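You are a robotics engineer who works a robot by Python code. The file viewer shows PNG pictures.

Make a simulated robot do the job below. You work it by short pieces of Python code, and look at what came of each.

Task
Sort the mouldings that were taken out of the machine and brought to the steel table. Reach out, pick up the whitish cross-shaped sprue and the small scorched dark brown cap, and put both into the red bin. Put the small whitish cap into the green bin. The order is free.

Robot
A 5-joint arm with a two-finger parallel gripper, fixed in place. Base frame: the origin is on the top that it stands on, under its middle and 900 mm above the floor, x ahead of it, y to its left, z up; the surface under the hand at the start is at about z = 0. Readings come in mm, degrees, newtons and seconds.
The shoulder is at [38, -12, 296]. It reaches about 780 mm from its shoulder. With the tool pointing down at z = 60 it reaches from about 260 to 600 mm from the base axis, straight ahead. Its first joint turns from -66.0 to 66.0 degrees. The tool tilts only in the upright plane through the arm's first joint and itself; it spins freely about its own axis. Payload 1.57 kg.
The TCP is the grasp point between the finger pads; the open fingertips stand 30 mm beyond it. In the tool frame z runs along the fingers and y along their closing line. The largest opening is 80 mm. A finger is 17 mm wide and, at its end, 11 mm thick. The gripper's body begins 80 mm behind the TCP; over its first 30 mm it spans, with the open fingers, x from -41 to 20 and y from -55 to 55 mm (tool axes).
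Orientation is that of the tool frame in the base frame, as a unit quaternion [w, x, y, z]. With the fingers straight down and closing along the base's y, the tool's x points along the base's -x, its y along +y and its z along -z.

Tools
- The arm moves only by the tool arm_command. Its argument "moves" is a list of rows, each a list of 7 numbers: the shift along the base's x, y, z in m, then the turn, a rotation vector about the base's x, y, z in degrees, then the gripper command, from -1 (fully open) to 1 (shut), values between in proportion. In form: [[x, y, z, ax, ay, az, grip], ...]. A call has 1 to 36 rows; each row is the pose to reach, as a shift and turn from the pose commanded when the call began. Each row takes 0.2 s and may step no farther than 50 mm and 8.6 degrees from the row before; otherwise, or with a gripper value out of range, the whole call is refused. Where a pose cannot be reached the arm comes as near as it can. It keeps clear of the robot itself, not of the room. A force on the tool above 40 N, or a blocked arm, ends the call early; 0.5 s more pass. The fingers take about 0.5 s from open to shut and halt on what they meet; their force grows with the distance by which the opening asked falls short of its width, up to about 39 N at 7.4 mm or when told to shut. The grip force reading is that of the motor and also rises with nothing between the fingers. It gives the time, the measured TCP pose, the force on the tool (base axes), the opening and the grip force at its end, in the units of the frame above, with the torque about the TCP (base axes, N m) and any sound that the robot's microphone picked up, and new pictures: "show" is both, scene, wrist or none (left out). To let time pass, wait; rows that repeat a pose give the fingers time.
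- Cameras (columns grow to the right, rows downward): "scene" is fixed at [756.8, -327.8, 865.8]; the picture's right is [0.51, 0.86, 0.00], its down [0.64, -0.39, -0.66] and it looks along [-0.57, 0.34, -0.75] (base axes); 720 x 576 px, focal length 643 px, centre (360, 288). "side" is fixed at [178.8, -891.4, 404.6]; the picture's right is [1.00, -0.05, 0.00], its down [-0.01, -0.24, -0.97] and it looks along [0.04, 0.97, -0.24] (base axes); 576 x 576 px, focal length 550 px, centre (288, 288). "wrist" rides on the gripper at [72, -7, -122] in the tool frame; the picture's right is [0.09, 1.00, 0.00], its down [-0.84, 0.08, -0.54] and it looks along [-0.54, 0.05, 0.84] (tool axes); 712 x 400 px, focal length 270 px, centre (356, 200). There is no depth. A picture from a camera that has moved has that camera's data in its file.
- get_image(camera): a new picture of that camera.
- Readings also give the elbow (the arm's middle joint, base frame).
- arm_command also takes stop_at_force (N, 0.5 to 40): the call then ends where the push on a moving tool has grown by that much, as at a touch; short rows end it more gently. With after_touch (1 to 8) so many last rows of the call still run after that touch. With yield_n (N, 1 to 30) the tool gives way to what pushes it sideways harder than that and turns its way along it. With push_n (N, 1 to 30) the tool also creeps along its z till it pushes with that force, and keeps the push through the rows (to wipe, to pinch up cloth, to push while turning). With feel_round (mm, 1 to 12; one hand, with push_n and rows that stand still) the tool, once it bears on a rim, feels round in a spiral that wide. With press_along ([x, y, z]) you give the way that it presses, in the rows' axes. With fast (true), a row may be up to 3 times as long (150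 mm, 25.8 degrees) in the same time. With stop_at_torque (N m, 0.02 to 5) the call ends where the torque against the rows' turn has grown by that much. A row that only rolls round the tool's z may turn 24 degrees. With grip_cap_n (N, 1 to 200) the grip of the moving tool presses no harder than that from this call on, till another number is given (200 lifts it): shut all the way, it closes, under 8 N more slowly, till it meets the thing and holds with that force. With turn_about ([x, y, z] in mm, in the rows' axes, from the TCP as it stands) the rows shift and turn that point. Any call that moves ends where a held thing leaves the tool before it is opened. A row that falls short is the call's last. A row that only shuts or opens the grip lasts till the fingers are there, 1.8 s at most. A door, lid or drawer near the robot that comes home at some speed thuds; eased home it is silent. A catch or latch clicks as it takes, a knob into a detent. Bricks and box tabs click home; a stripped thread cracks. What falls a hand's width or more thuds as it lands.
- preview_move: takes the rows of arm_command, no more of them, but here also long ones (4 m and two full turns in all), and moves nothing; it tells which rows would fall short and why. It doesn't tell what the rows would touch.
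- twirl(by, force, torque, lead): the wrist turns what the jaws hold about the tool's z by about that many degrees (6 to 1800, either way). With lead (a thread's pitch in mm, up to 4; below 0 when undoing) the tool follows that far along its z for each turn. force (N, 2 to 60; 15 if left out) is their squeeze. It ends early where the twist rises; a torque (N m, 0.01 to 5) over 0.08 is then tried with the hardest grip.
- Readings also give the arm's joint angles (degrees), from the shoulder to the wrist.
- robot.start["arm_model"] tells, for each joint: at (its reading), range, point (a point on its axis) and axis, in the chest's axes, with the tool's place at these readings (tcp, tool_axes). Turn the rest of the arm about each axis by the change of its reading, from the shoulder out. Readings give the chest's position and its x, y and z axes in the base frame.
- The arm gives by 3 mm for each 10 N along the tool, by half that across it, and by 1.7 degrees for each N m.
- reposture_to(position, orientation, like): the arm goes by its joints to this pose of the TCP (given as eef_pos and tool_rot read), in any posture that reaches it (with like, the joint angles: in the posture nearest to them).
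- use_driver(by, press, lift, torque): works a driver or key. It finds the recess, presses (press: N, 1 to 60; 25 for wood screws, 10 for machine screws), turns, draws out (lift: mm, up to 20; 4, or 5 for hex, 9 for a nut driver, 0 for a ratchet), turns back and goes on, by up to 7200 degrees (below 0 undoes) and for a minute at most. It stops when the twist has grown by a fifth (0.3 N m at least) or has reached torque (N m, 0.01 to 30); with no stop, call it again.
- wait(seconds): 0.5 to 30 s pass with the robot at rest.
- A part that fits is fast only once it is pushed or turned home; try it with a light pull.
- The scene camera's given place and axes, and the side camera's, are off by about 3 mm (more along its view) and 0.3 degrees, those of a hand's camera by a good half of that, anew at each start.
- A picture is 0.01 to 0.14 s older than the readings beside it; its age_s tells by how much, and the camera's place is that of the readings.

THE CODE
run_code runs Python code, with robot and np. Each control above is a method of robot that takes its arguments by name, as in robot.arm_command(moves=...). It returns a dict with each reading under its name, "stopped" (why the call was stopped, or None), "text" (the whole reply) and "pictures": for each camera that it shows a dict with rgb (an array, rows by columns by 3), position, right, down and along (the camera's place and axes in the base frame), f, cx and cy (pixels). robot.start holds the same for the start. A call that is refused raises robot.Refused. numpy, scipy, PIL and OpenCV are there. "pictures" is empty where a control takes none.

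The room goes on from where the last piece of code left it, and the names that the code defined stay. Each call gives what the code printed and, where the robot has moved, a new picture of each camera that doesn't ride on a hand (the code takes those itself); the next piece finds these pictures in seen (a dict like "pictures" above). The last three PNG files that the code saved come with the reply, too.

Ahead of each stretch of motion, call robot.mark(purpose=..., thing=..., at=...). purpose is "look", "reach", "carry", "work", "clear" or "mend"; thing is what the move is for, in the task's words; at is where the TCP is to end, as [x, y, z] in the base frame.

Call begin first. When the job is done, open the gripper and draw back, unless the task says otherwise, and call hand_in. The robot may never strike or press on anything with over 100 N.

Request:
begin()

```text
The code runs in /workdir/runs/start0.
clock: 0.0
eef_pos: [385.2, -118.2, 404.9]
tool_rot: [0.0, 0.0, 1.0, 0.0]
contact_force: [0.3, 0.6, -0.7]
wrist_torque: [-0.06, 0.03, 0.0]
finger_gap: 80.1
gripper_force: 0.1
joint angles: [17.1, 10.2, 0.0, 70.1, 0.0, 99.6, -17.1]
elbow: [103.8, -31.7, 545.8]
chest position: [0.2, 0.2, 296.8]
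chest axes: [[1.0, 0.0, 0.0], [0.0, 1.0, 0.0], [0.0, 0.0, 1.0]]
at 0 s; pictures: scene, side
```

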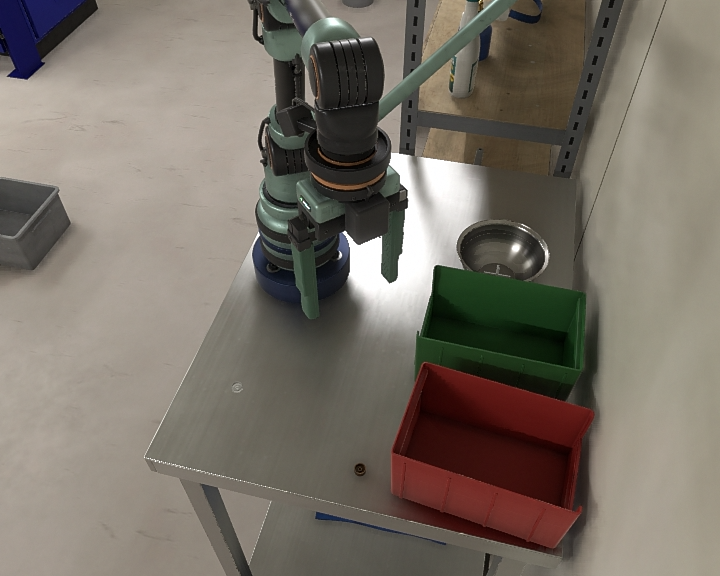

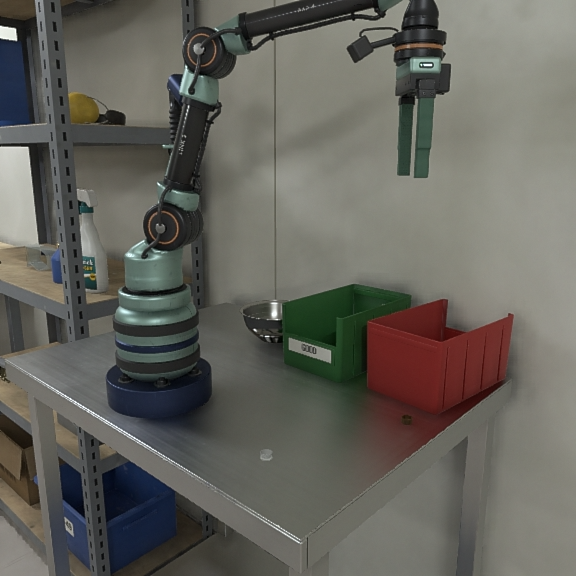

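```python
from PIL import Image
print(robot.start.keys())
print(robot.start['arm_model'])
print(robot.start['text'])
P={}
for c in ['scene','side','wrist']:
    r=robot.get_image(camera=c)
    P[c]=r['pictures'][c]
    print({k:v for k,v in P[c].items() if k!='rgb'})
def crop(p,box,s,name):
    im=Image.fromarray(np.asarray(p['rgb']).astype(np.uint8)).crop(box)
    im=im.resize((int(im.width*s),int(im.height*s)),Image.BICUBIC); im.save(name)
crop(P['wrist'],(0,0,712,400),2,'w.png')
crop(P['scene'],(440,200,570,300),8,'a.png')
crop(P['scene'],(130,220,620,576),2.5,'b.png')
```

```text
dict_keys(['stopped', 'text', 'clock', 'eef_pos', 'tool_rot', 'contact_force', 'wrist_torque', 'finger_gap', 'gripper_force', 'joint angles', 'elbow', 'chest position', 'chest axes', 'pictures', 'arm_model'])
{'at': [17.05, 10.22, 0.0, 70.14, 0.0, 99.64, -17.05], 'range': [[-64.0, 64.0], [-84.0, 118.0], [0.0, 0.0], [2.0, 147.0], [0.0, 0.0], [-107.0, 124.0], [-172.0, 172.0]], 'point': [[0.0, 0.0, -106.0], [38.2, -11.7, 0.0], [51.3, -15.7, 76.1], [104.4, -32.0, 249.3], [191.8, -58.8, 289.0], [385.6, -118.3, 323.4], [385.6, -118.3, 263.4]], 'axis': [[0.0, 0.0, -1.0], [0.2932, 0.956, 0.0], [0.0, 0.0, 0.0], [0.2932, 0.956, 0.0], [0.0, 0.0, 0.0], [0.2932, 0.956, 0.0], [0.0, 0.0, -1.0]], 'slides': [False, False, False, False, False, False, False], 'tcp': [385.6, -118.3, 108.4], 'tool_axes': [[-1.0, 0.0, 0.0], [0.0, 1.0, 0.0], [0.0, 0.0, -1.0]]}
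clock: 0.0
eef_pos: [385.2, -118.2, 404.9]
tool_rot: [0.0, 0.0, 1.0, 0.0]
contact_force: [0.3, 0.6, -0.7]
wrist_torque: [-0.06, 0.03, 0.0]
finger_gap: 80.1
gripper_force: 0.1
joint angles: [17.1, 10.2, 0.0, 70.1, 0.0, 99.6, -17.1]
elbow: [103.8, -31.7, 545.8]
chest position: [0.2, 0.2, 296.8]
chest axes: [[1.0, 0.0, 0.0], [0.0, 1.0, 0.0], [0.0, 0.0, 1.0]]
{'position': array([ 756.8, -327.8,  865.8]), 'right': array([0.5146, 0.8574, 0.    ]), 'down': array([ 0.6442, -0.3867, -0.6599]), 'along': array([-0.5658,  0.3396, -0.7514]), 'f': 642.6, 'cx': 360.0, 'cy': 288.0, 'age_s': 0.097}
{'position': array([ 178.8, -891.4,  404.6]), 'right': array([ 0.999 , -0.0457,  0.    ]), 'down': array([-0.0108, -0.237 , -0.9715]), 'along': array([ 0.0444,  0.9704, -0.2372]), 'f': 550.1, 'cx': 288.0, 'cy': 288.0, 'age_s': 0.088}
{'position': array([ 313.8, -124.3,  526.2]), 'right': array([-0.0917,  0.9957,  0.    ]), 'down': array([0.8363, 0.077 , 0.5428]), 'along': array([ 0.5405,  0.0498, -0.8399]), 'f': 269.7, 'cx': 356.0, 'cy': 200.0, 'age_s': 0.124}
at 0 s; pictures: w.png, a.png, b.png
```

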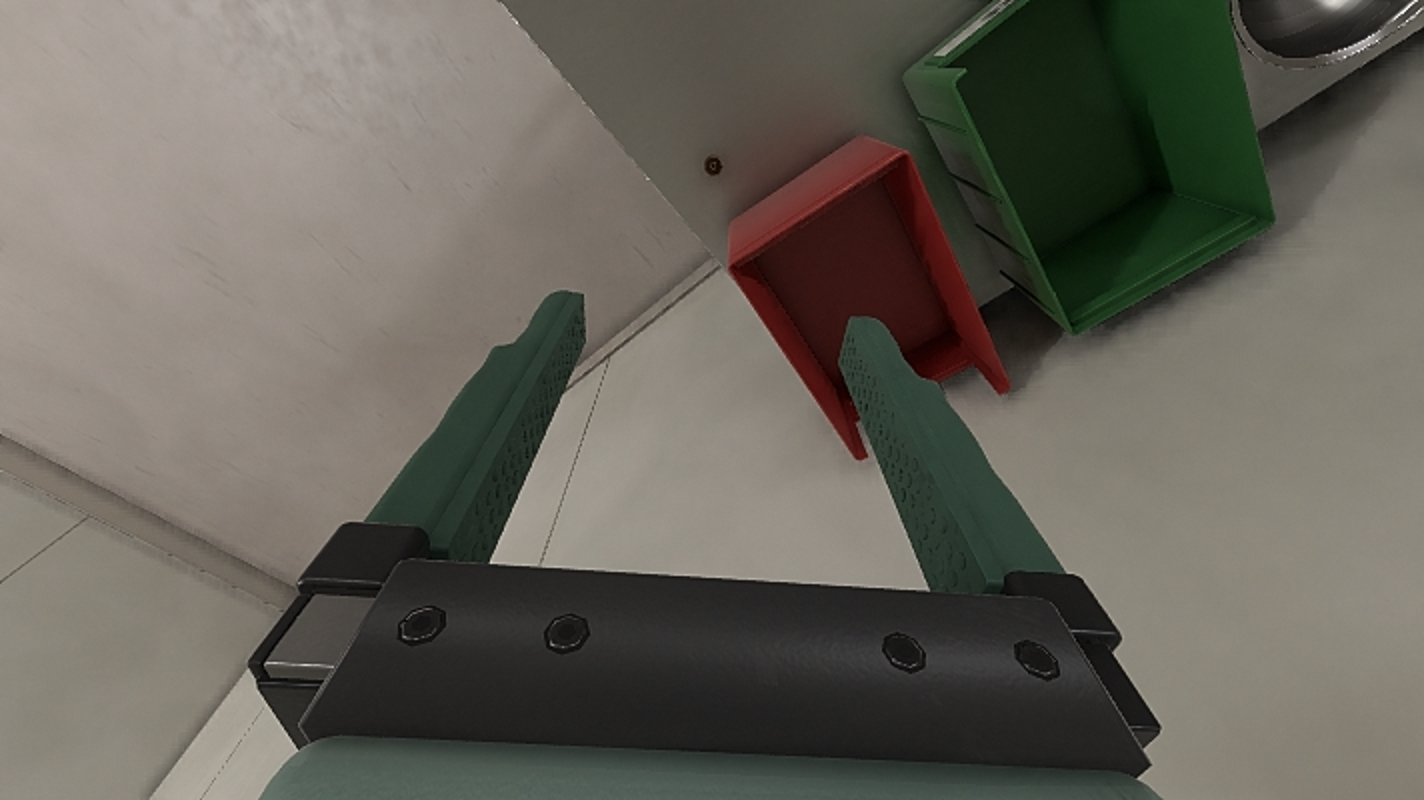

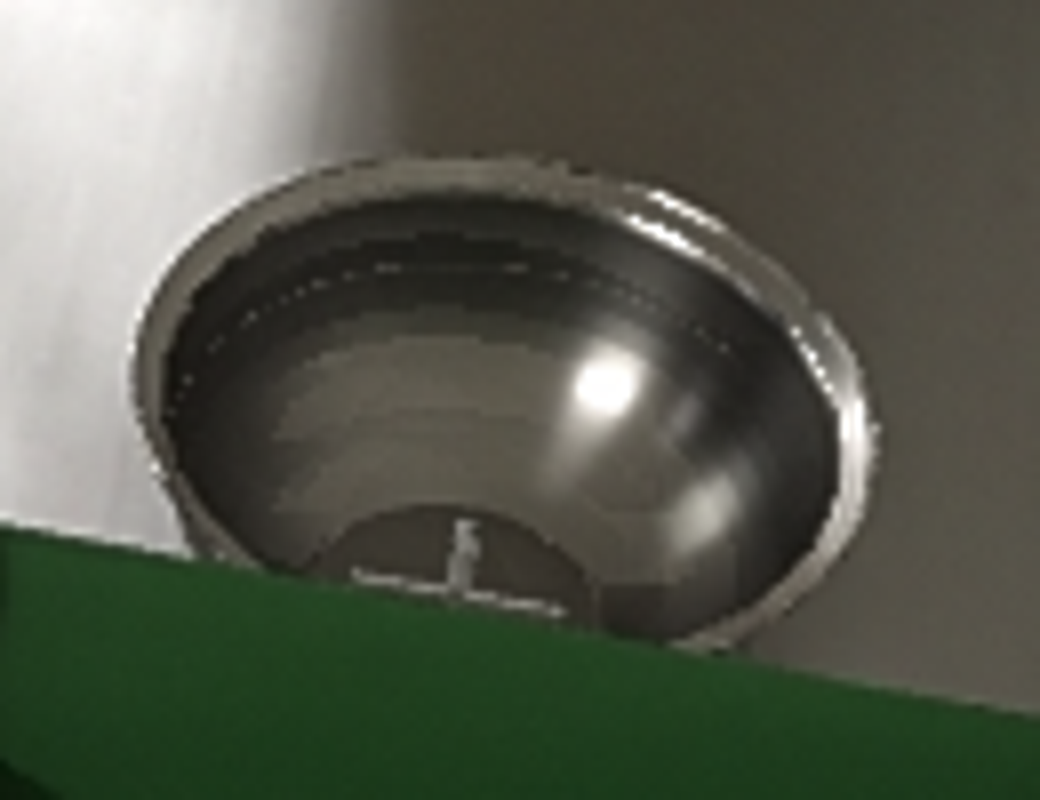

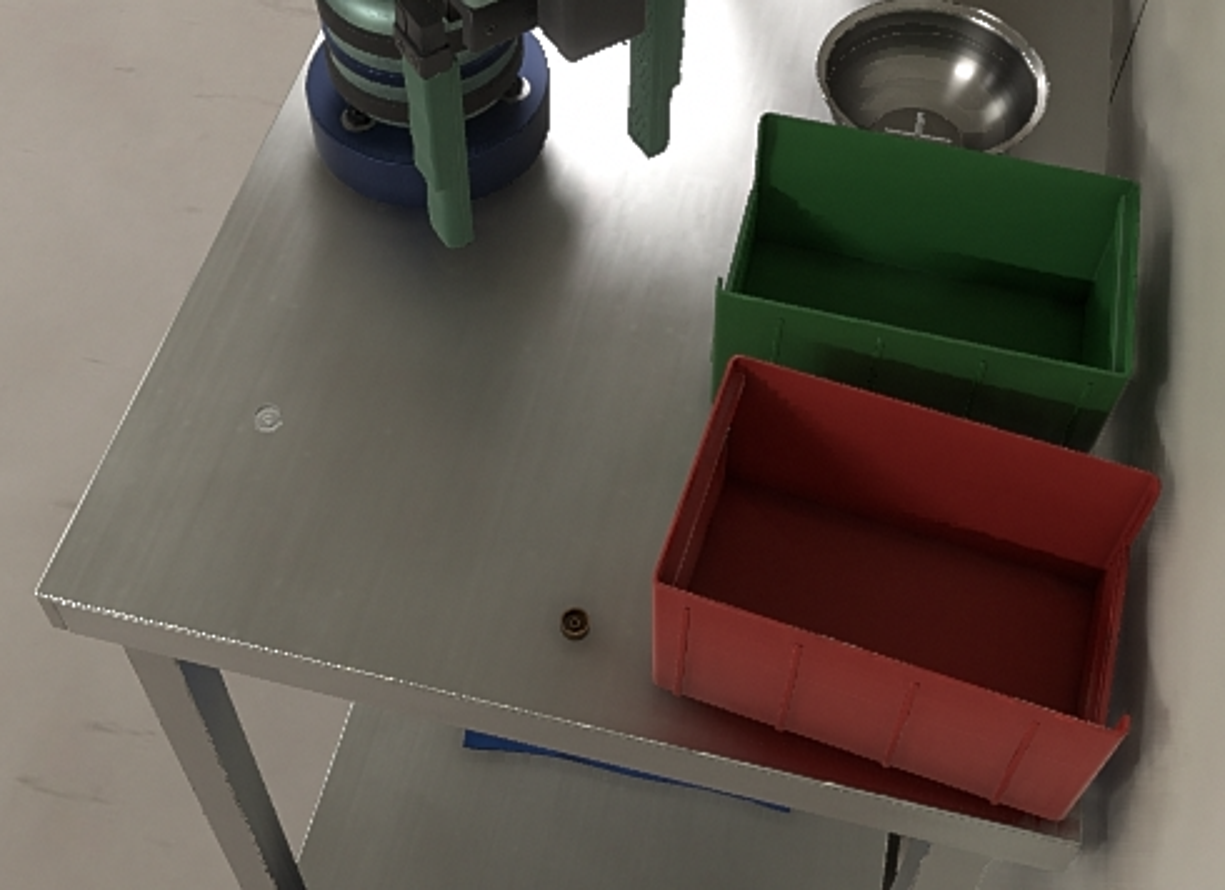

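```python
def ray(p,u,v):
    d=np.array(p['along'])+np.array(p['right'])*(u-p['cx'])/p['f']+np.array(p['down'])*(v-p['cy'])/p['f']
    return np.array(p['position'],float),d/np.linalg.norm(d)
def onz(p,u,v,z=0):
    o,d=ray(p,u,v); return o+d*(z-o[2])/d[2]
def proj(p,X):
    d=np.array(X,float)-p['position']; z=d@p['along']
    return np.array([p['cx']+p['f']*(d@p['right'])/z,p['cy']+p['f']*(d@p['down'])/z])
def tri(*obs):
    A=np.zeros((3,3));b=np.zeros(3);R=[]
    for p,u,v in obs:
        o,d=ray(p,u,v);M=np.eye(3)-np.outer(d,d);A+=M;b+=M@o;R.append((o,M))
    X=np.linalg.solve(A,b)
    return X.round(1),[round(float(np.linalg.norm(M@(X-o))),1) for o,M in R]
def avg(c,n=8):
    L=[robot.get_image(camera=c)['pictures'][c] for i in range(n)]
    p=dict(L[-1]); p['rgb']=np.mean([np.asarray(l['rgb'],float) for l in L],0); return p
def tiles(L,name,half=15,s=14,gain=1):
    ims=[]
    for p,u,v in L:
        u=int(round(u));v=int(round(v))
        im=Image.fromarray(np.clip(np.asarray(p['rgb'],float)*gain,0,255).astype(np.uint8)).crop((u-half,v-half,u+half,v+half)).resize((2*half*s,2*half*s),Image.BICUBIC)
        ims.append(np.array(im))
    Image.fromarray(np.hstack(ims)).save(name)
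P0={c:avg(c,4) for c in ['scene','side','wrist']}
tiles([(P0['scene'],237,387),(P0['side'],266,455)],'a.png')
tiles([(P0['scene'],360,469),(P0['side'],406,420),(P0['wrist'],356,83)],'b.png',gain=1.5)
crop(P0['side'],(230,270,530,440),4.5,'c.png')
print(tri((P0['scene'],237,387),(P0['side'],266,455)))
print(tri((P0['scene'],360,469.5),(P0['side'],406.5,420),(P0['wrist'],356.5,83)))
```

```text
(array([ 181.2, -209.4,    0. ]), [1.9, 1.9])
(array([ 4.009e+02, -1.148e+02, -4.000e-01]), [1.3, 1.3, 0.5])
at 0 s; pictures: a.png, b.png, c.png
```

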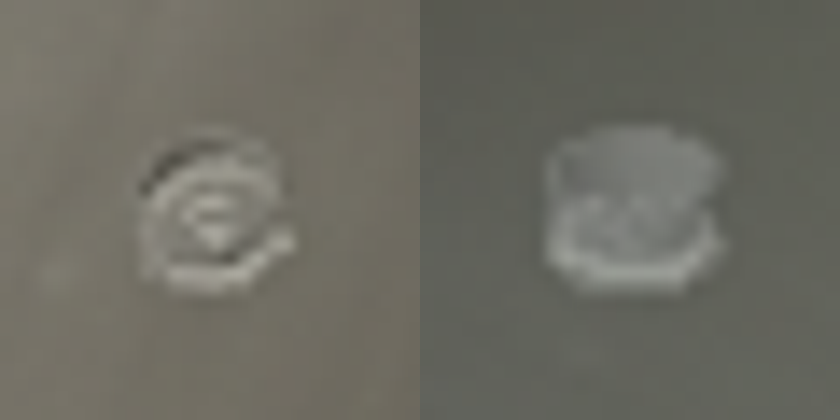

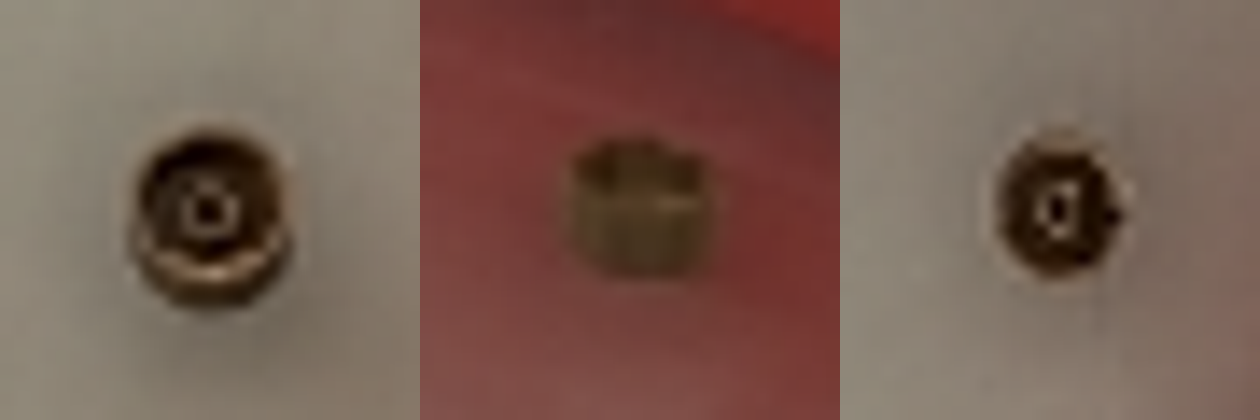

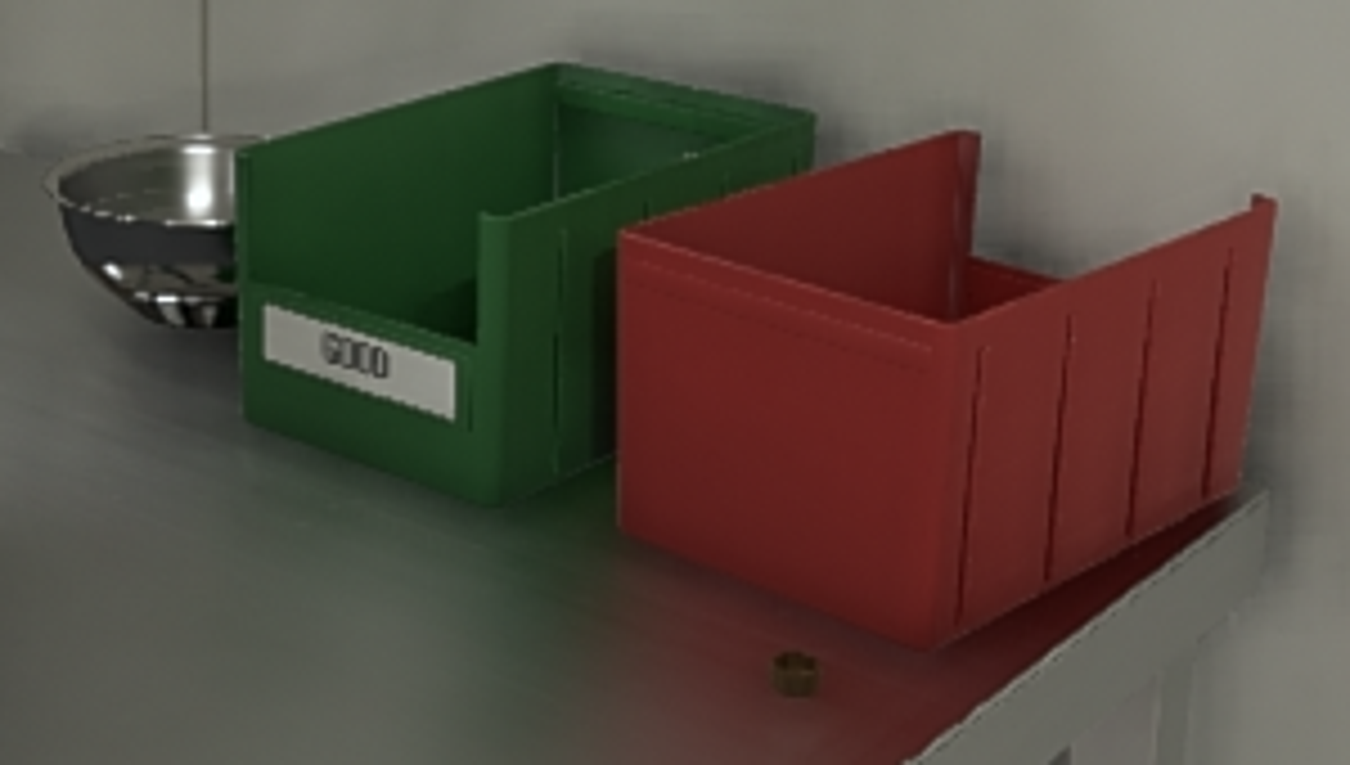

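```python
S,D,W=P0['scene'],P0['side'],P0['wrist']
red=[tri((S,424.5,362.5),(D,367.8,321.6),(W,454.5,76)),tri((S,391.5,452),(D,442.2,342.2),(W,364,133.5)),tri((S,582,508),(D,512.7,314),(W,430,230)),tri((S,593.5,410),(D,444.4,299),(W,505,195))]
green=[tri((S,435.5,265.5),(D,283,303.8)),tri((S,417.5,336),(D,342,318.3)),tri((S,583,370),(D,411,295),(W,536.5,167)),tri((S,585.5,293),(D,353.5,284),(W,637.5,110))]
print(red);print(green)
print('red bottom',tri((S,392,494),(D,437,414.5)))
print('table corner',tri((S,144.5,458),(D,305,540)))
for z in [0,5,10]:
    print(z,onz(S,237.2,387,z),onz(D,266.3,455,z),'|',onz(S,360,469.7,z),onz(D,406.7,420,z),onz(W,356.5,82.7,z))
# bowl rim
rimS=[(135,370),(210,230),(330,170),(460,153),(620,175),(770,260),(860,370),(872,460),(820,580),(730,645),(165,480)]
rimS=[(440+u/8,200+v/8) for u,v in rimS]
rimD=[(42,183),(80,152),(140,137),(200,133),(260,137),(80,210),(140,221),(200,224)]
rimD=[(230+u/4.5,270+v/4.5) for u,v in rimD]
from scipy.optimize import least_squares
def res(q):
    r=[]
    a=np.linspace(0,2*np.pi,2000)
    C=np.c_[q[0]+q[3]*np.cos(a),q[1]+q[3]*np.sin(a),np.full_like(a,q[2])]
    for p,pts in [(S,rimS),(D,rimD)]:
        d=C-p['position'];z=d@p['along'];uv=np.c_[p['cx']+p['f']*(d@p['right'])/z,p['cy']+p['f']*(d@p['down'])/z]
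        for pt in pts: r.append(np.linalg.norm(uv-pt,axis=1).min())
    return r
f=least_squares(res,[170,280,60,80],diff_step=1e-3);print(f.x,np.round(f.fun,1))
for z in [2,5,8]: print(onz(S,440+460/8,200+592/8,z),onz(S,440+352/8,200+575/8,z),onz(S,440+565/8,200+610/8,z))
```

```text
[(array([359.8,  16.2, 120.3]), [1.4, 0.9, 0.5]), (array([452.4, -99.2, 122. ]), [0.3, 0.7, 0.9]), (array([630.5,  51. , 121.8]), [4.0, 1.3, 3.1]), (array([540.1, 161.2, 121.6]), [1.5, 1.3, 0.6])]
[(array([216.6, 136.4, 121.5]), [0.6, 0.6]), (array([317.3,  32.8, 121.8]), [1.1, 1.1]), (array([483.6, 195.2, 120.1]), [1.7, 1.4, 2.3]), (array([380.7, 300.6, 119.7]), [1.1, 1.1, 1.3])]
red bottom (array([455.2, -94.4,  -2.2]), [0.8, 0.8])
table corner (array([ 221.6, -374.8,   -5.6]), [0.7, 0.7])
0 [ 183.47429021 -209.88931791    0.        ] [ 180.10276779 -206.89924787    0.        ] | [ 402.67951082 -115.26392135    0.        ] [ 400.20902837 -114.00071992    0.        ] [ 400.16499571 -115.42068517    0.        ]
5 [ 186.78524949 -210.57025278    5.        ] [ 180.08666833 -215.35822898    5.        ] | [ 404.72455869 -116.49131843    5.        ] [ 397.47288121 -123.6077303     5.        ] [ 399.34434771 -115.50505723    5.        ]
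10 [ 190.09620878 -211.25118765   10.        ] [ 180.07056888 -223.8172101    10.        ] | [ 406.76960656 -117.71871551   10.        ] [ 394.73673405 -133.21474068   10.        ] [ 398.52369971 -115.58942928   10.        ]
[206.96496573 293.23541973  65.93249529  80.1553322 ] [0.2 0.6 0.6 0.4 0.3 0.2 0.1 0.5 0.1 0.5 0.1 1.1 0.4 0.7 0.6 0.2 0.4 0.
 0.2]
[206.27825658 295.1086847    2.        ] [189.43110559 277.28799701   2.        ] [222.91416192 312.0404594    2.        ]
[208.190233   292.94530655   5.        ] [191.4015926  275.18651056   5.        ] [224.76836141 309.81827674   5.        ]
[210.10220942 290.78192839   8.        ] [193.37207961 273.08502412   8.        ] [226.62256089 307.59609409   8.        ]
at 0 s; pictures: none, as the robot has not moved
```

```python
crop(D,(335,0,475,190),6,'a.png')
crop(S,(270,90,430,330),5,'b.png')
from scipy.spatial.transform import Rotation as Rot
p0=np.array([385.2,-118.2,404.9])
for nm,t,yaw in [('brown',[401,-115,30],38.7),('red',[490,28,36],38.7),('white',[181,-209,28],-49),('green',[350,166,36],44),('sprue',[207,293,33],45)]:
    d=(np.array(t)-p0)/1000
    r=robot.preview_move(moves=[[*d,0,0,yaw,0]]);print(nm,r['text'])
```

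```text
brown every row is in reach
red every row is in reach
white every row is in reach
green every row is in reach
sprue every row is in reach
at 0 s; pictures: scene, side, a.png, b.png
```

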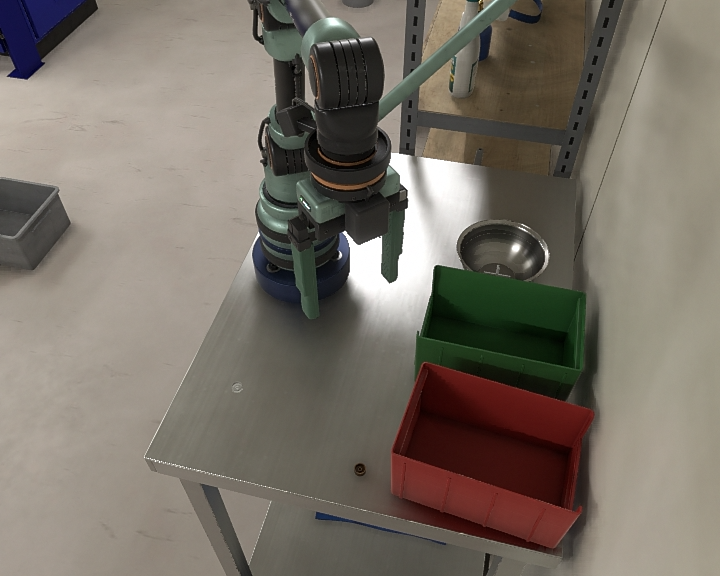

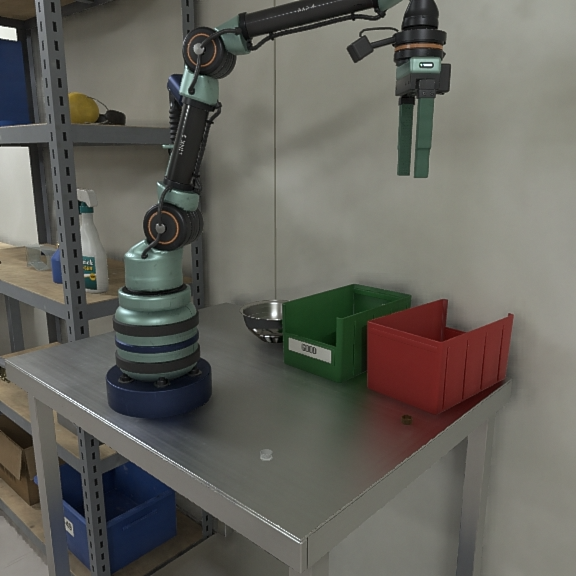

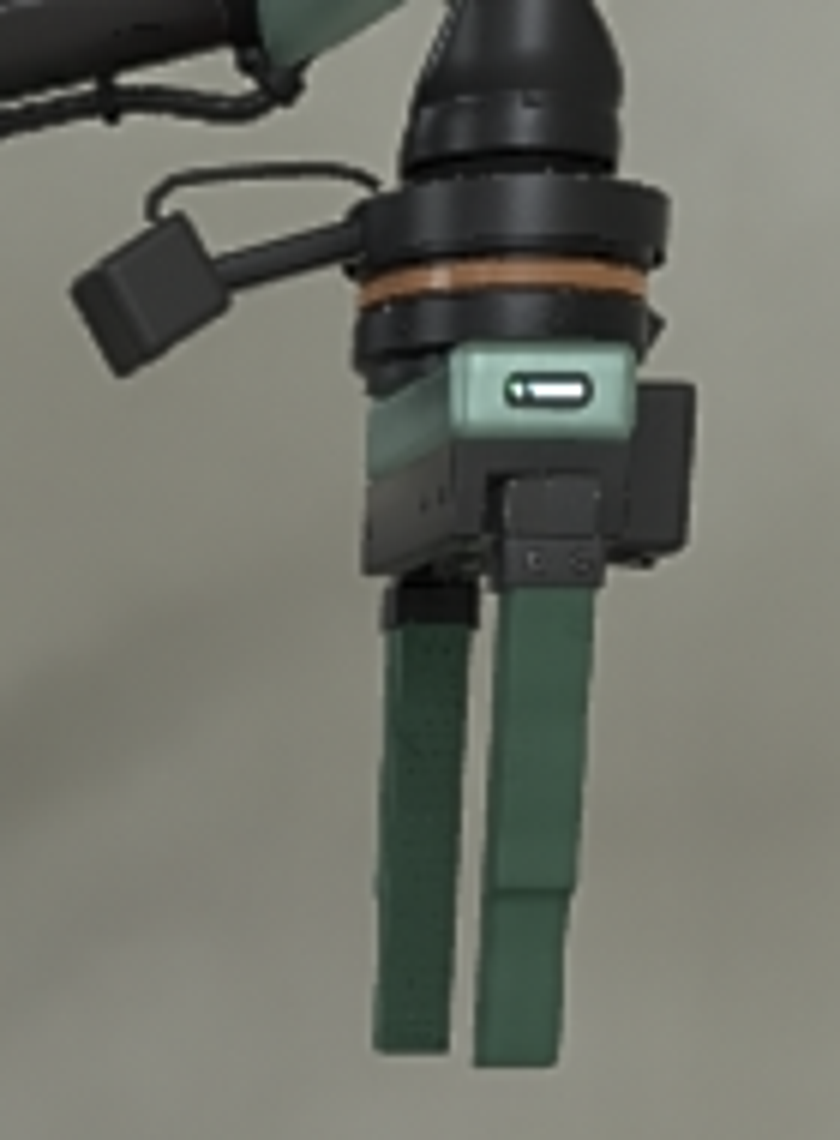

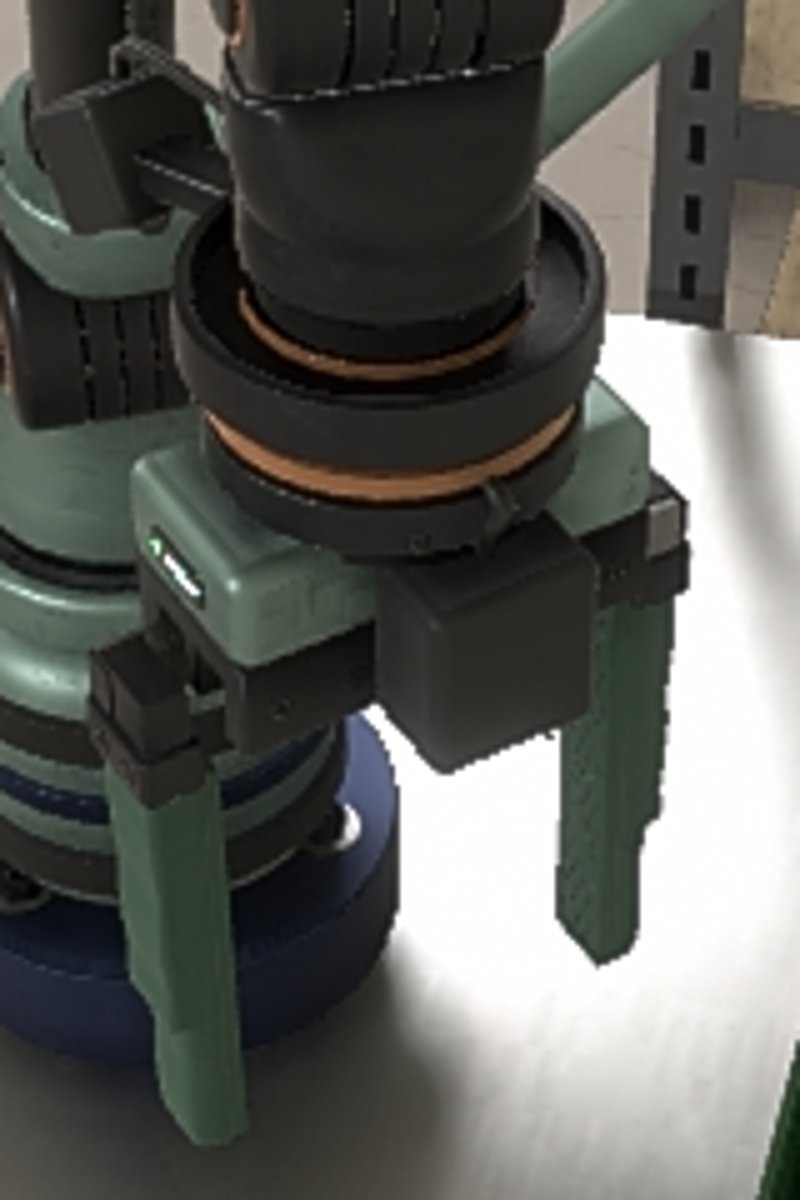

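```python
print(proj(D,[385.2,-163,374.9]),(335+515/6,1067/6),proj(D,[385.2,-78,374.9]),(335+411/6,1053/6))
print(proj(S,[393.7,-78.2,374.9]),(270+598/5,90+967/5))
cmd={'p':p0.copy(),'yaw':0.0,'gap':80.0}
def g_of(gap): return float(np.clip(1-gap/40,-1,1))
def smooth_path(pts,blend):
    pts=[np.array(p,float) for p in pts]; out=[pts[0]]
    for i in range(1,len(pts)-1):
        a,b,c=pts[i-1],pts[i],pts[i+1]
        la,lc=np.linalg.norm(a-b),np.linalg.norm(c-b)
        bl=blend[i-1] if hasattr(blend,'__len__') else blend
        ra=min(bl,la*(0.5 if i>1 else 0.95)); rc=min(bl,lc*(0.5 if i<len(pts)-2 else 0.95))
        s=b+(a-b)/la*ra; e=b+(c-b)/lc*rc
        for t in np.linspace(0,1,20): out.append((1-t)**2*s+2*t*(1-t)*b+t*t*e)
    out.append(pts[-1]); return np.array(out)
def plan(way,yaw=None,gap=None,step=40,blend=50,nmin=3,yawspan=(0,1),gapspan=(0,0.8)):
    yaw=cmd['yaw'] if yaw is None else yaw; gap=cmd['gap'] if gap is None else gap
    C=smooth_path([cmd['p']]+list(way),blend)
    s=np.r_[0,np.cumsum(np.linalg.norm(np.diff(C,axis=0),axis=1))];L=s[-1]
    for n in range(nmin,37):
        k=np.arange(n)+0.5; ramp=min(3,n/2)
        v=np.minimum(1,np.minimum(k,n-k)/ramp); u=np.cumsum(v)/v.sum()
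        X=np.c_[[np.interp(u*L,s,C[:,j]) for j in range(3)]].T
        Y=cmd['yaw']+(yaw-cmd['yaw'])*np.clip((u-yawspan[0])/(yawspan[1]-yawspan[0]),0,1)
        G=cmd['gap']+(gap-cmd['gap'])*np.clip((u-gapspan[0])/(gapspan[1]-gapspan[0]),0,1)
        if np.linalg.norm(np.diff(np.vstack([cmd['p'],X]),axis=0),axis=1).max()<=step and np.abs(np.diff(np.r_[cmd['yaw'],Y])).max()<=8.3: break
    rows=[[*map(float,(x-cmd['p'])/1000),0,0,float(y-cmd['yaw']),g_of(g)] for x,y,g in zip(X,Y,G)]
    return rows,X,Y,G
def go(way,yaw=None,gap=None,kw={},**k):
    rows,X,Y,G=plan(way,yaw,gap,**k)
    pv=robot.preview_move(moves=rows)['text']
    if 'every row is in reach' not in pv: print('PREVIEW',pv); raise Exception('unreachable')
    r=robot.arm_command(moves=rows,**kw)
    cmd.update(p=X[-1].copy(),yaw=float(Y[-1]),gap=float(G[-1]))
    if r['stopped']: cmd['p']=np.array(r['eef_pos'],float); print('STOPPED',r['stopped'])
    print(len(rows),'rows;',r['text']); return r
robot.mark(purpose='reach',thing='small scorched dark brown cap',at=[400,-116,32])
r=go([[399,-116,80]],yaw=38.7,gap=36,yawspan=(0,0.85))
P1={c:avg(c,4) for c in ['scene','side','wrist']}
crop(P1['wrist'],(0,0,712,400),2,'w.png')
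uv=proj(P1['wrist'],[400.5,-115.3,4]);print(uv)
tiles([(P1['wrist'],*uv)],'a.png',half=50,s=9)
crop(P1['side'],(350,270,480,440),6,'b.png')
```

```text
[419.54782147 176.91738287] (420.8333333333333, 177.83333333333334) [403.42500058 174.53482693] (403.5, 175.5)
[386.4772279  281.67759899] (389.6, 283.4)
12 rows; clock: 2.9
eef_pos: [399.6, -118.5, 78.6]
tool_rot: [0.001, -0.332, 0.943, 0.0]
contact_force: [0.6, 0.0, -1.1]
wrist_torque: [0.03, -0.01, -0.04]
finger_gap: 35.8
gripper_force: 0.1
joint angles: [16.5, 31.7, 0.0, 106.2, 0.0, 42.1, -55.2]
elbow: [185.8, -55.9, 500.8]
joints allow a turn about the tool's z of: [220.0, -110.0]
chest position: [0.2, 0.2, 296.8]
chest axes: [[1.0, 0.0, 0.0], [0.0, 1.0, 0.0], [0.0, 0.0, 1.0]]
[359.13544997 142.97158022]
at 3 s; pictures: scene, side, w.png, a.png, b.png
```

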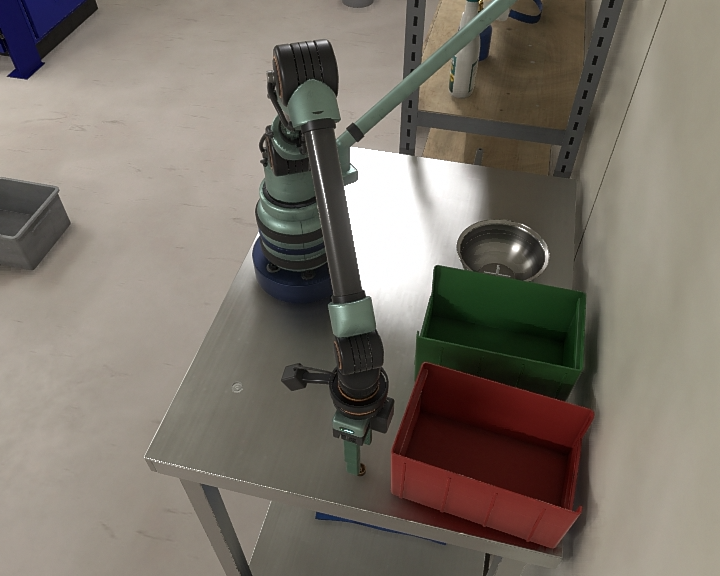

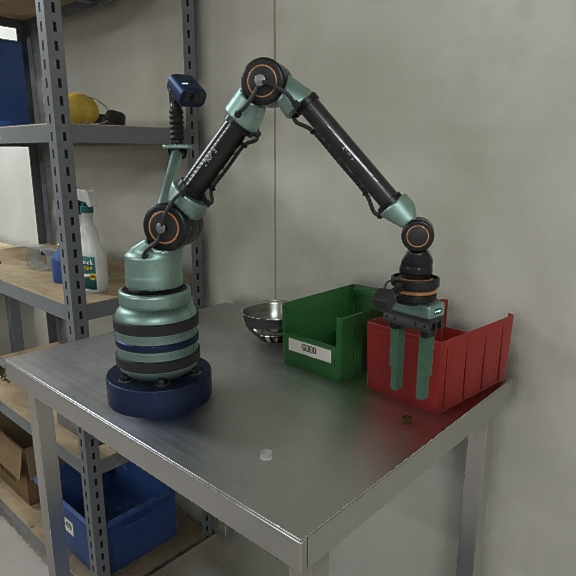

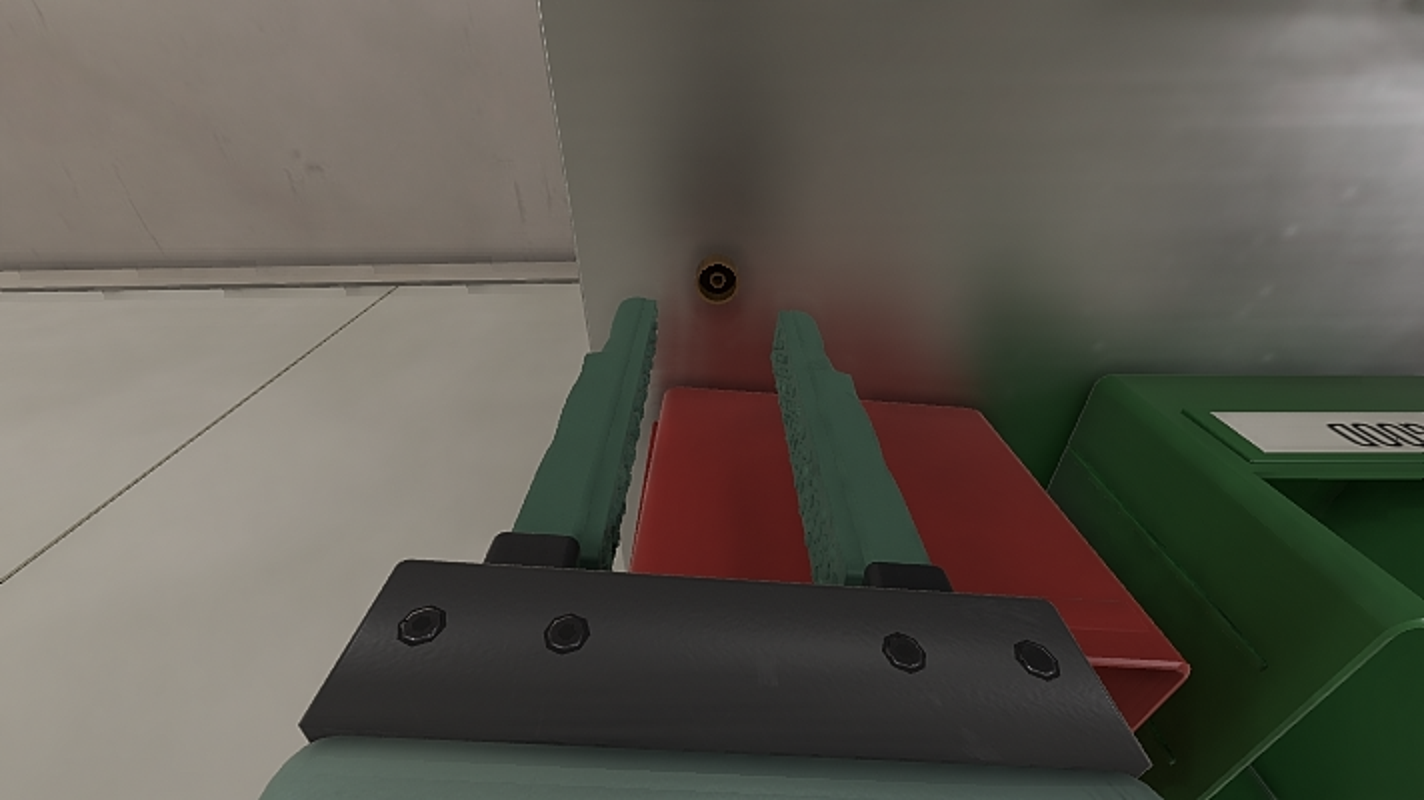

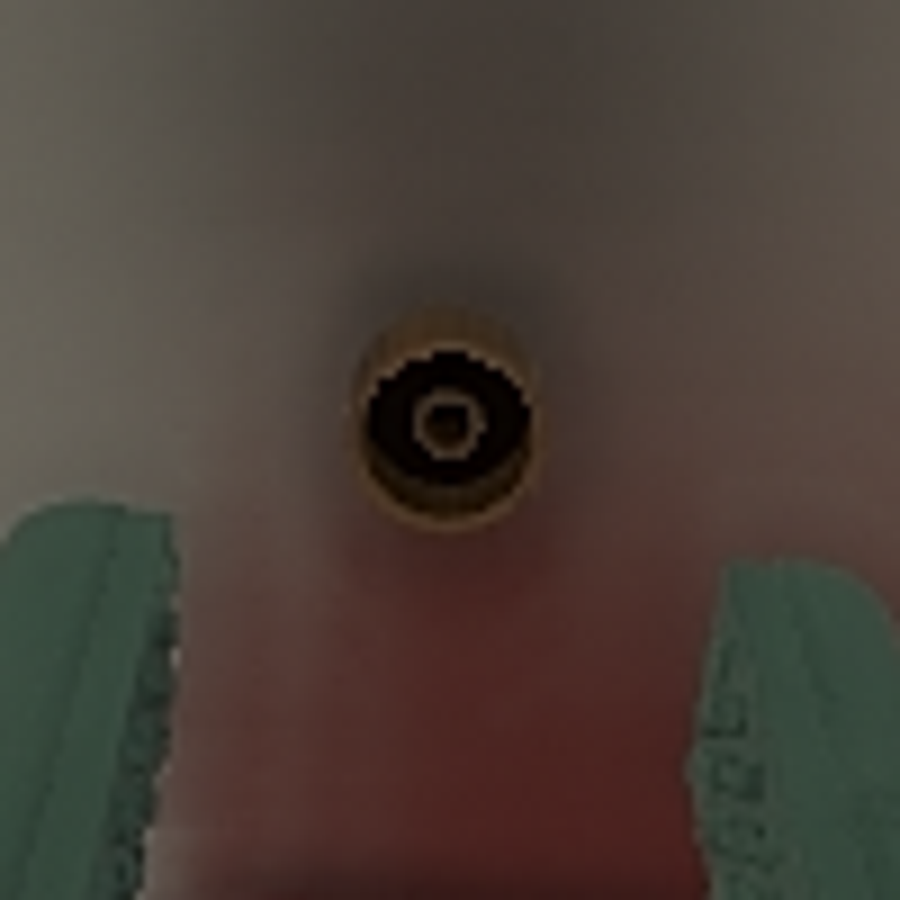

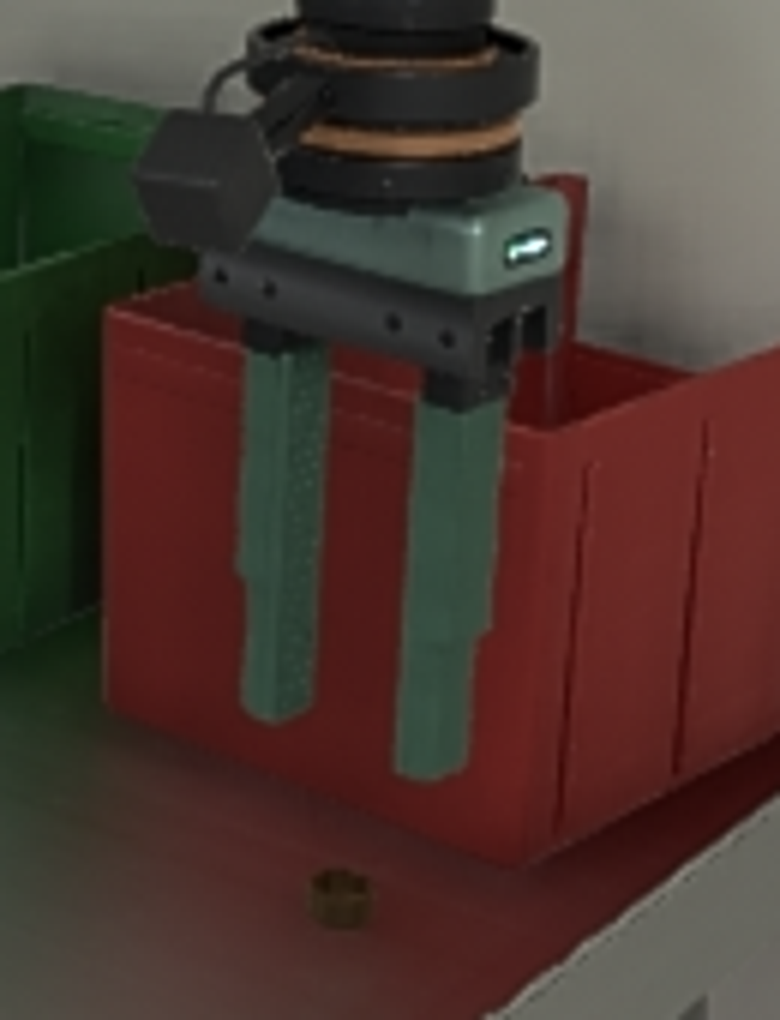

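```python
W1=P1['wrist'];D1=P1['side']
def toolR(r):
    q=r['tool_rot'];return Rot.from_quat([q[1],q[2],q[3],q[0]]).as_matrix()
def T(r,x): return np.array(r['eef_pos'])+toolR(r)@np.array(x,float)
for x,obs in [([8.5,-17.9,30],(328.1,149.9)),([8.5,17.9,30],(389.8,155.8)),([-8.5,17.9,30],(385.4,178.6))]:
    print(proj(W1,T(r,x)).round(1),obs)
for x in [[8.5,-17.9,30],[8.5,-27,30],[-8.5,-27,30],[8.5,17.9,30],[-8.5,17.9,30]]: print(((proj(D1,T(r,x))-[350,270])*6).round())
for z in [6,8,10,12]: print(onz(W1,358.8,141.6,z).round(1), ((proj(D1,onz(W1,358.8,141.6,z))-[350,270])*6).round())
print('bottom',((proj(D1,[399,-116.5,0])-[350,270])*6).round())
print(tri((W1,358.8,140.3),(W,356.5,82.8),(D,406.7,420),(S,360,469.5)))
a=onz(W1,340,193.5,0);b=onz(W1,486,204.5,0);print(a,b)
print(tri((W1,595,332),(W,454.5,76),(D,367.8,321.6),(S,424.5,362.5)))
```

```text
[328.8 149.5] (328.1, 149.9)
[387.5 154.4] (389.8, 155.8)
[383.5 178.9] (385.4, 178.6)
[391. 767.]
[421. 779.]
[461. 759.]
[275. 722.]
[316. 704.]
[ 399.4 -116.8    6. ] [341. 884.]
[ 398.8 -117.3    8. ] [340. 878.]
[ 398.3 -117.9   10. ] [339. 872.]
[ 397.8 -118.4   12. ] [338. 866.]
bottom [338. 905.]
(array([ 400.7, -115.1,   -0.5]), [0.7, 0.4, 1.2, 1.4])
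[446.52254208 -93.84834882   0.        ] [363.79950116   8.6443857    0.        ]
(array([359.3,  16.3, 120. ]), [1.4, 0.4, 1.0, 1.6])
at 3 s; pictures: none, as the robot has not moved
```

```python
r=go([[398.8,-115,32]],step=16,kw=dict(stop_at_force=4))
P2={c:avg(c,3) for c in ['side','wrist']}
tiles([(P2['wrist'],357,163),(P2['side'],406,405)],'a.png',half=50,s=7,gain=1.4)
```

```text
6 rows; clock: 5.5
eef_pos: [399.8, -115.4, 31.2]
tool_rot: [0.001, -0.332, 0.943, 0.0]
contact_force: [0.4, -0.3, -0.2]
wrist_torque: [-0.04, -0.01, 0.03]
finger_gap: 35.8
gripper_force: 0.1
joint angles: [16.0, 39.4, 0.0, 105.4, 0.0, 35.2, -54.7]
elbow: [212.7, -60.2, 480.4]
joints allow a turn about the tool's z of: [220.0, -110.0]
chest position: [0.2, 0.2, 296.8]
chest axes: [[1.0, 0.0, 0.0], [0.0, 1.0, 0.0], [0.0, 0.0, 1.0]]
at 6 s; pictures: scene, side, a.png
```

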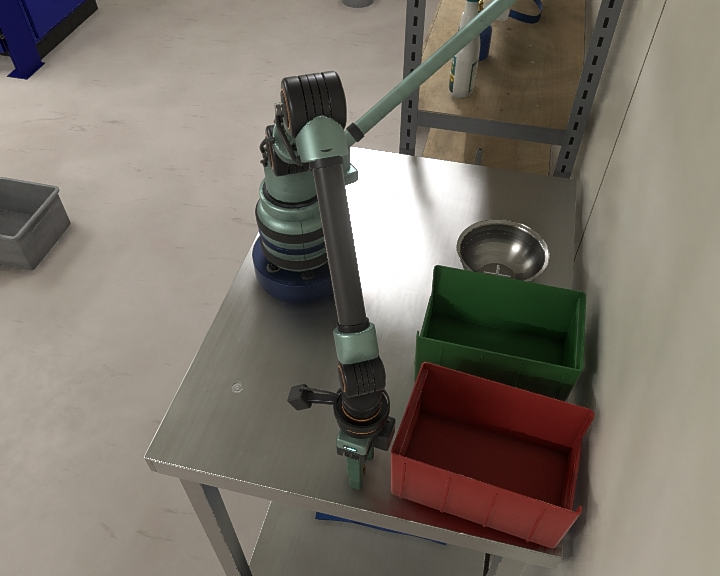

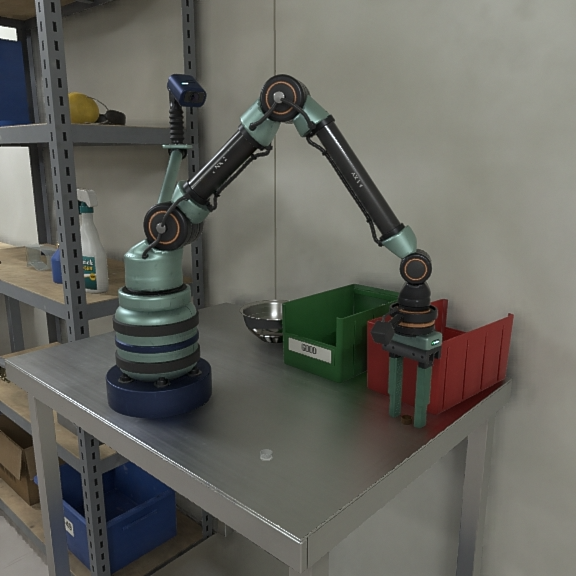

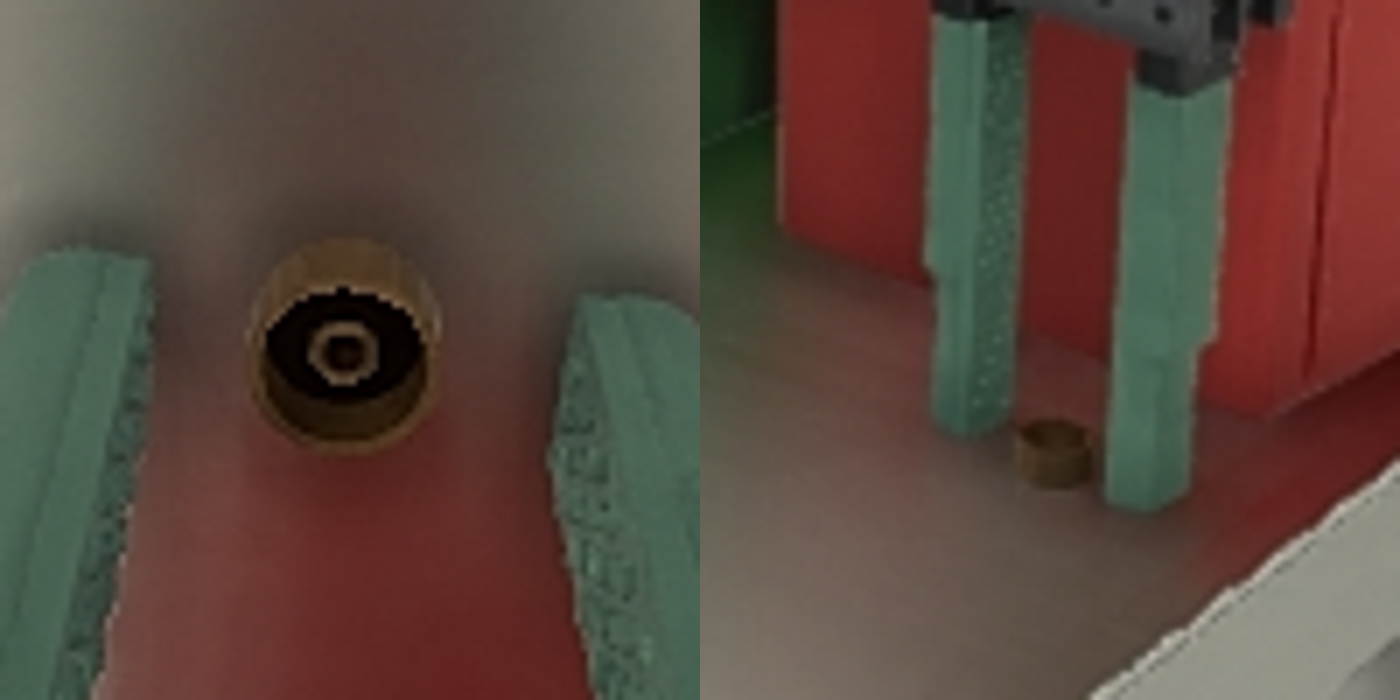

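```python
def grip(gap,n=1,**kw):
    r=robot.arm_command(moves=[[0,0,0,0,0,0,g_of(gap)]]*n,**kw); cmd['gap']=gap; print(r['text']); return r
r=grip(0,grip_cap_n=14)
P2={c:avg(c,3) for c in ['side','wrist']}
tiles([(P2['wrist'],357,163),(P2['side'],406,405)],'a.png',half=50,s=7,gain=1.4)
```

```text
clock: 7.5
eef_pos: [400.1, -115.0, 31.3]
tool_rot: [0.001, -0.332, 0.943, 0.0]
contact_force: [0.2, -0.4, 0.1]
mean force: [-0.14, 0.0, 0.08]
wrist_torque: [0.01, 0.01, 0.02]
finger_gap: 15.9
gripper_force: 11.0
joint angles: [16.1, 39.5, 0.0, 105.2, 0.0, 35.3, -54.7]
elbow: [218.8, -61.7, 482.2]
joints allow a turn about the tool's z of: [220.0, -110.0]
chest position: [0.2, 0.2, 296.8]
chest axes: [[1.0, 0.0, 0.0], [0.0, 1.0, 0.0], [0.0, 0.0, 1.0]]
at 7 s; pictures: scene, side, a.png
```

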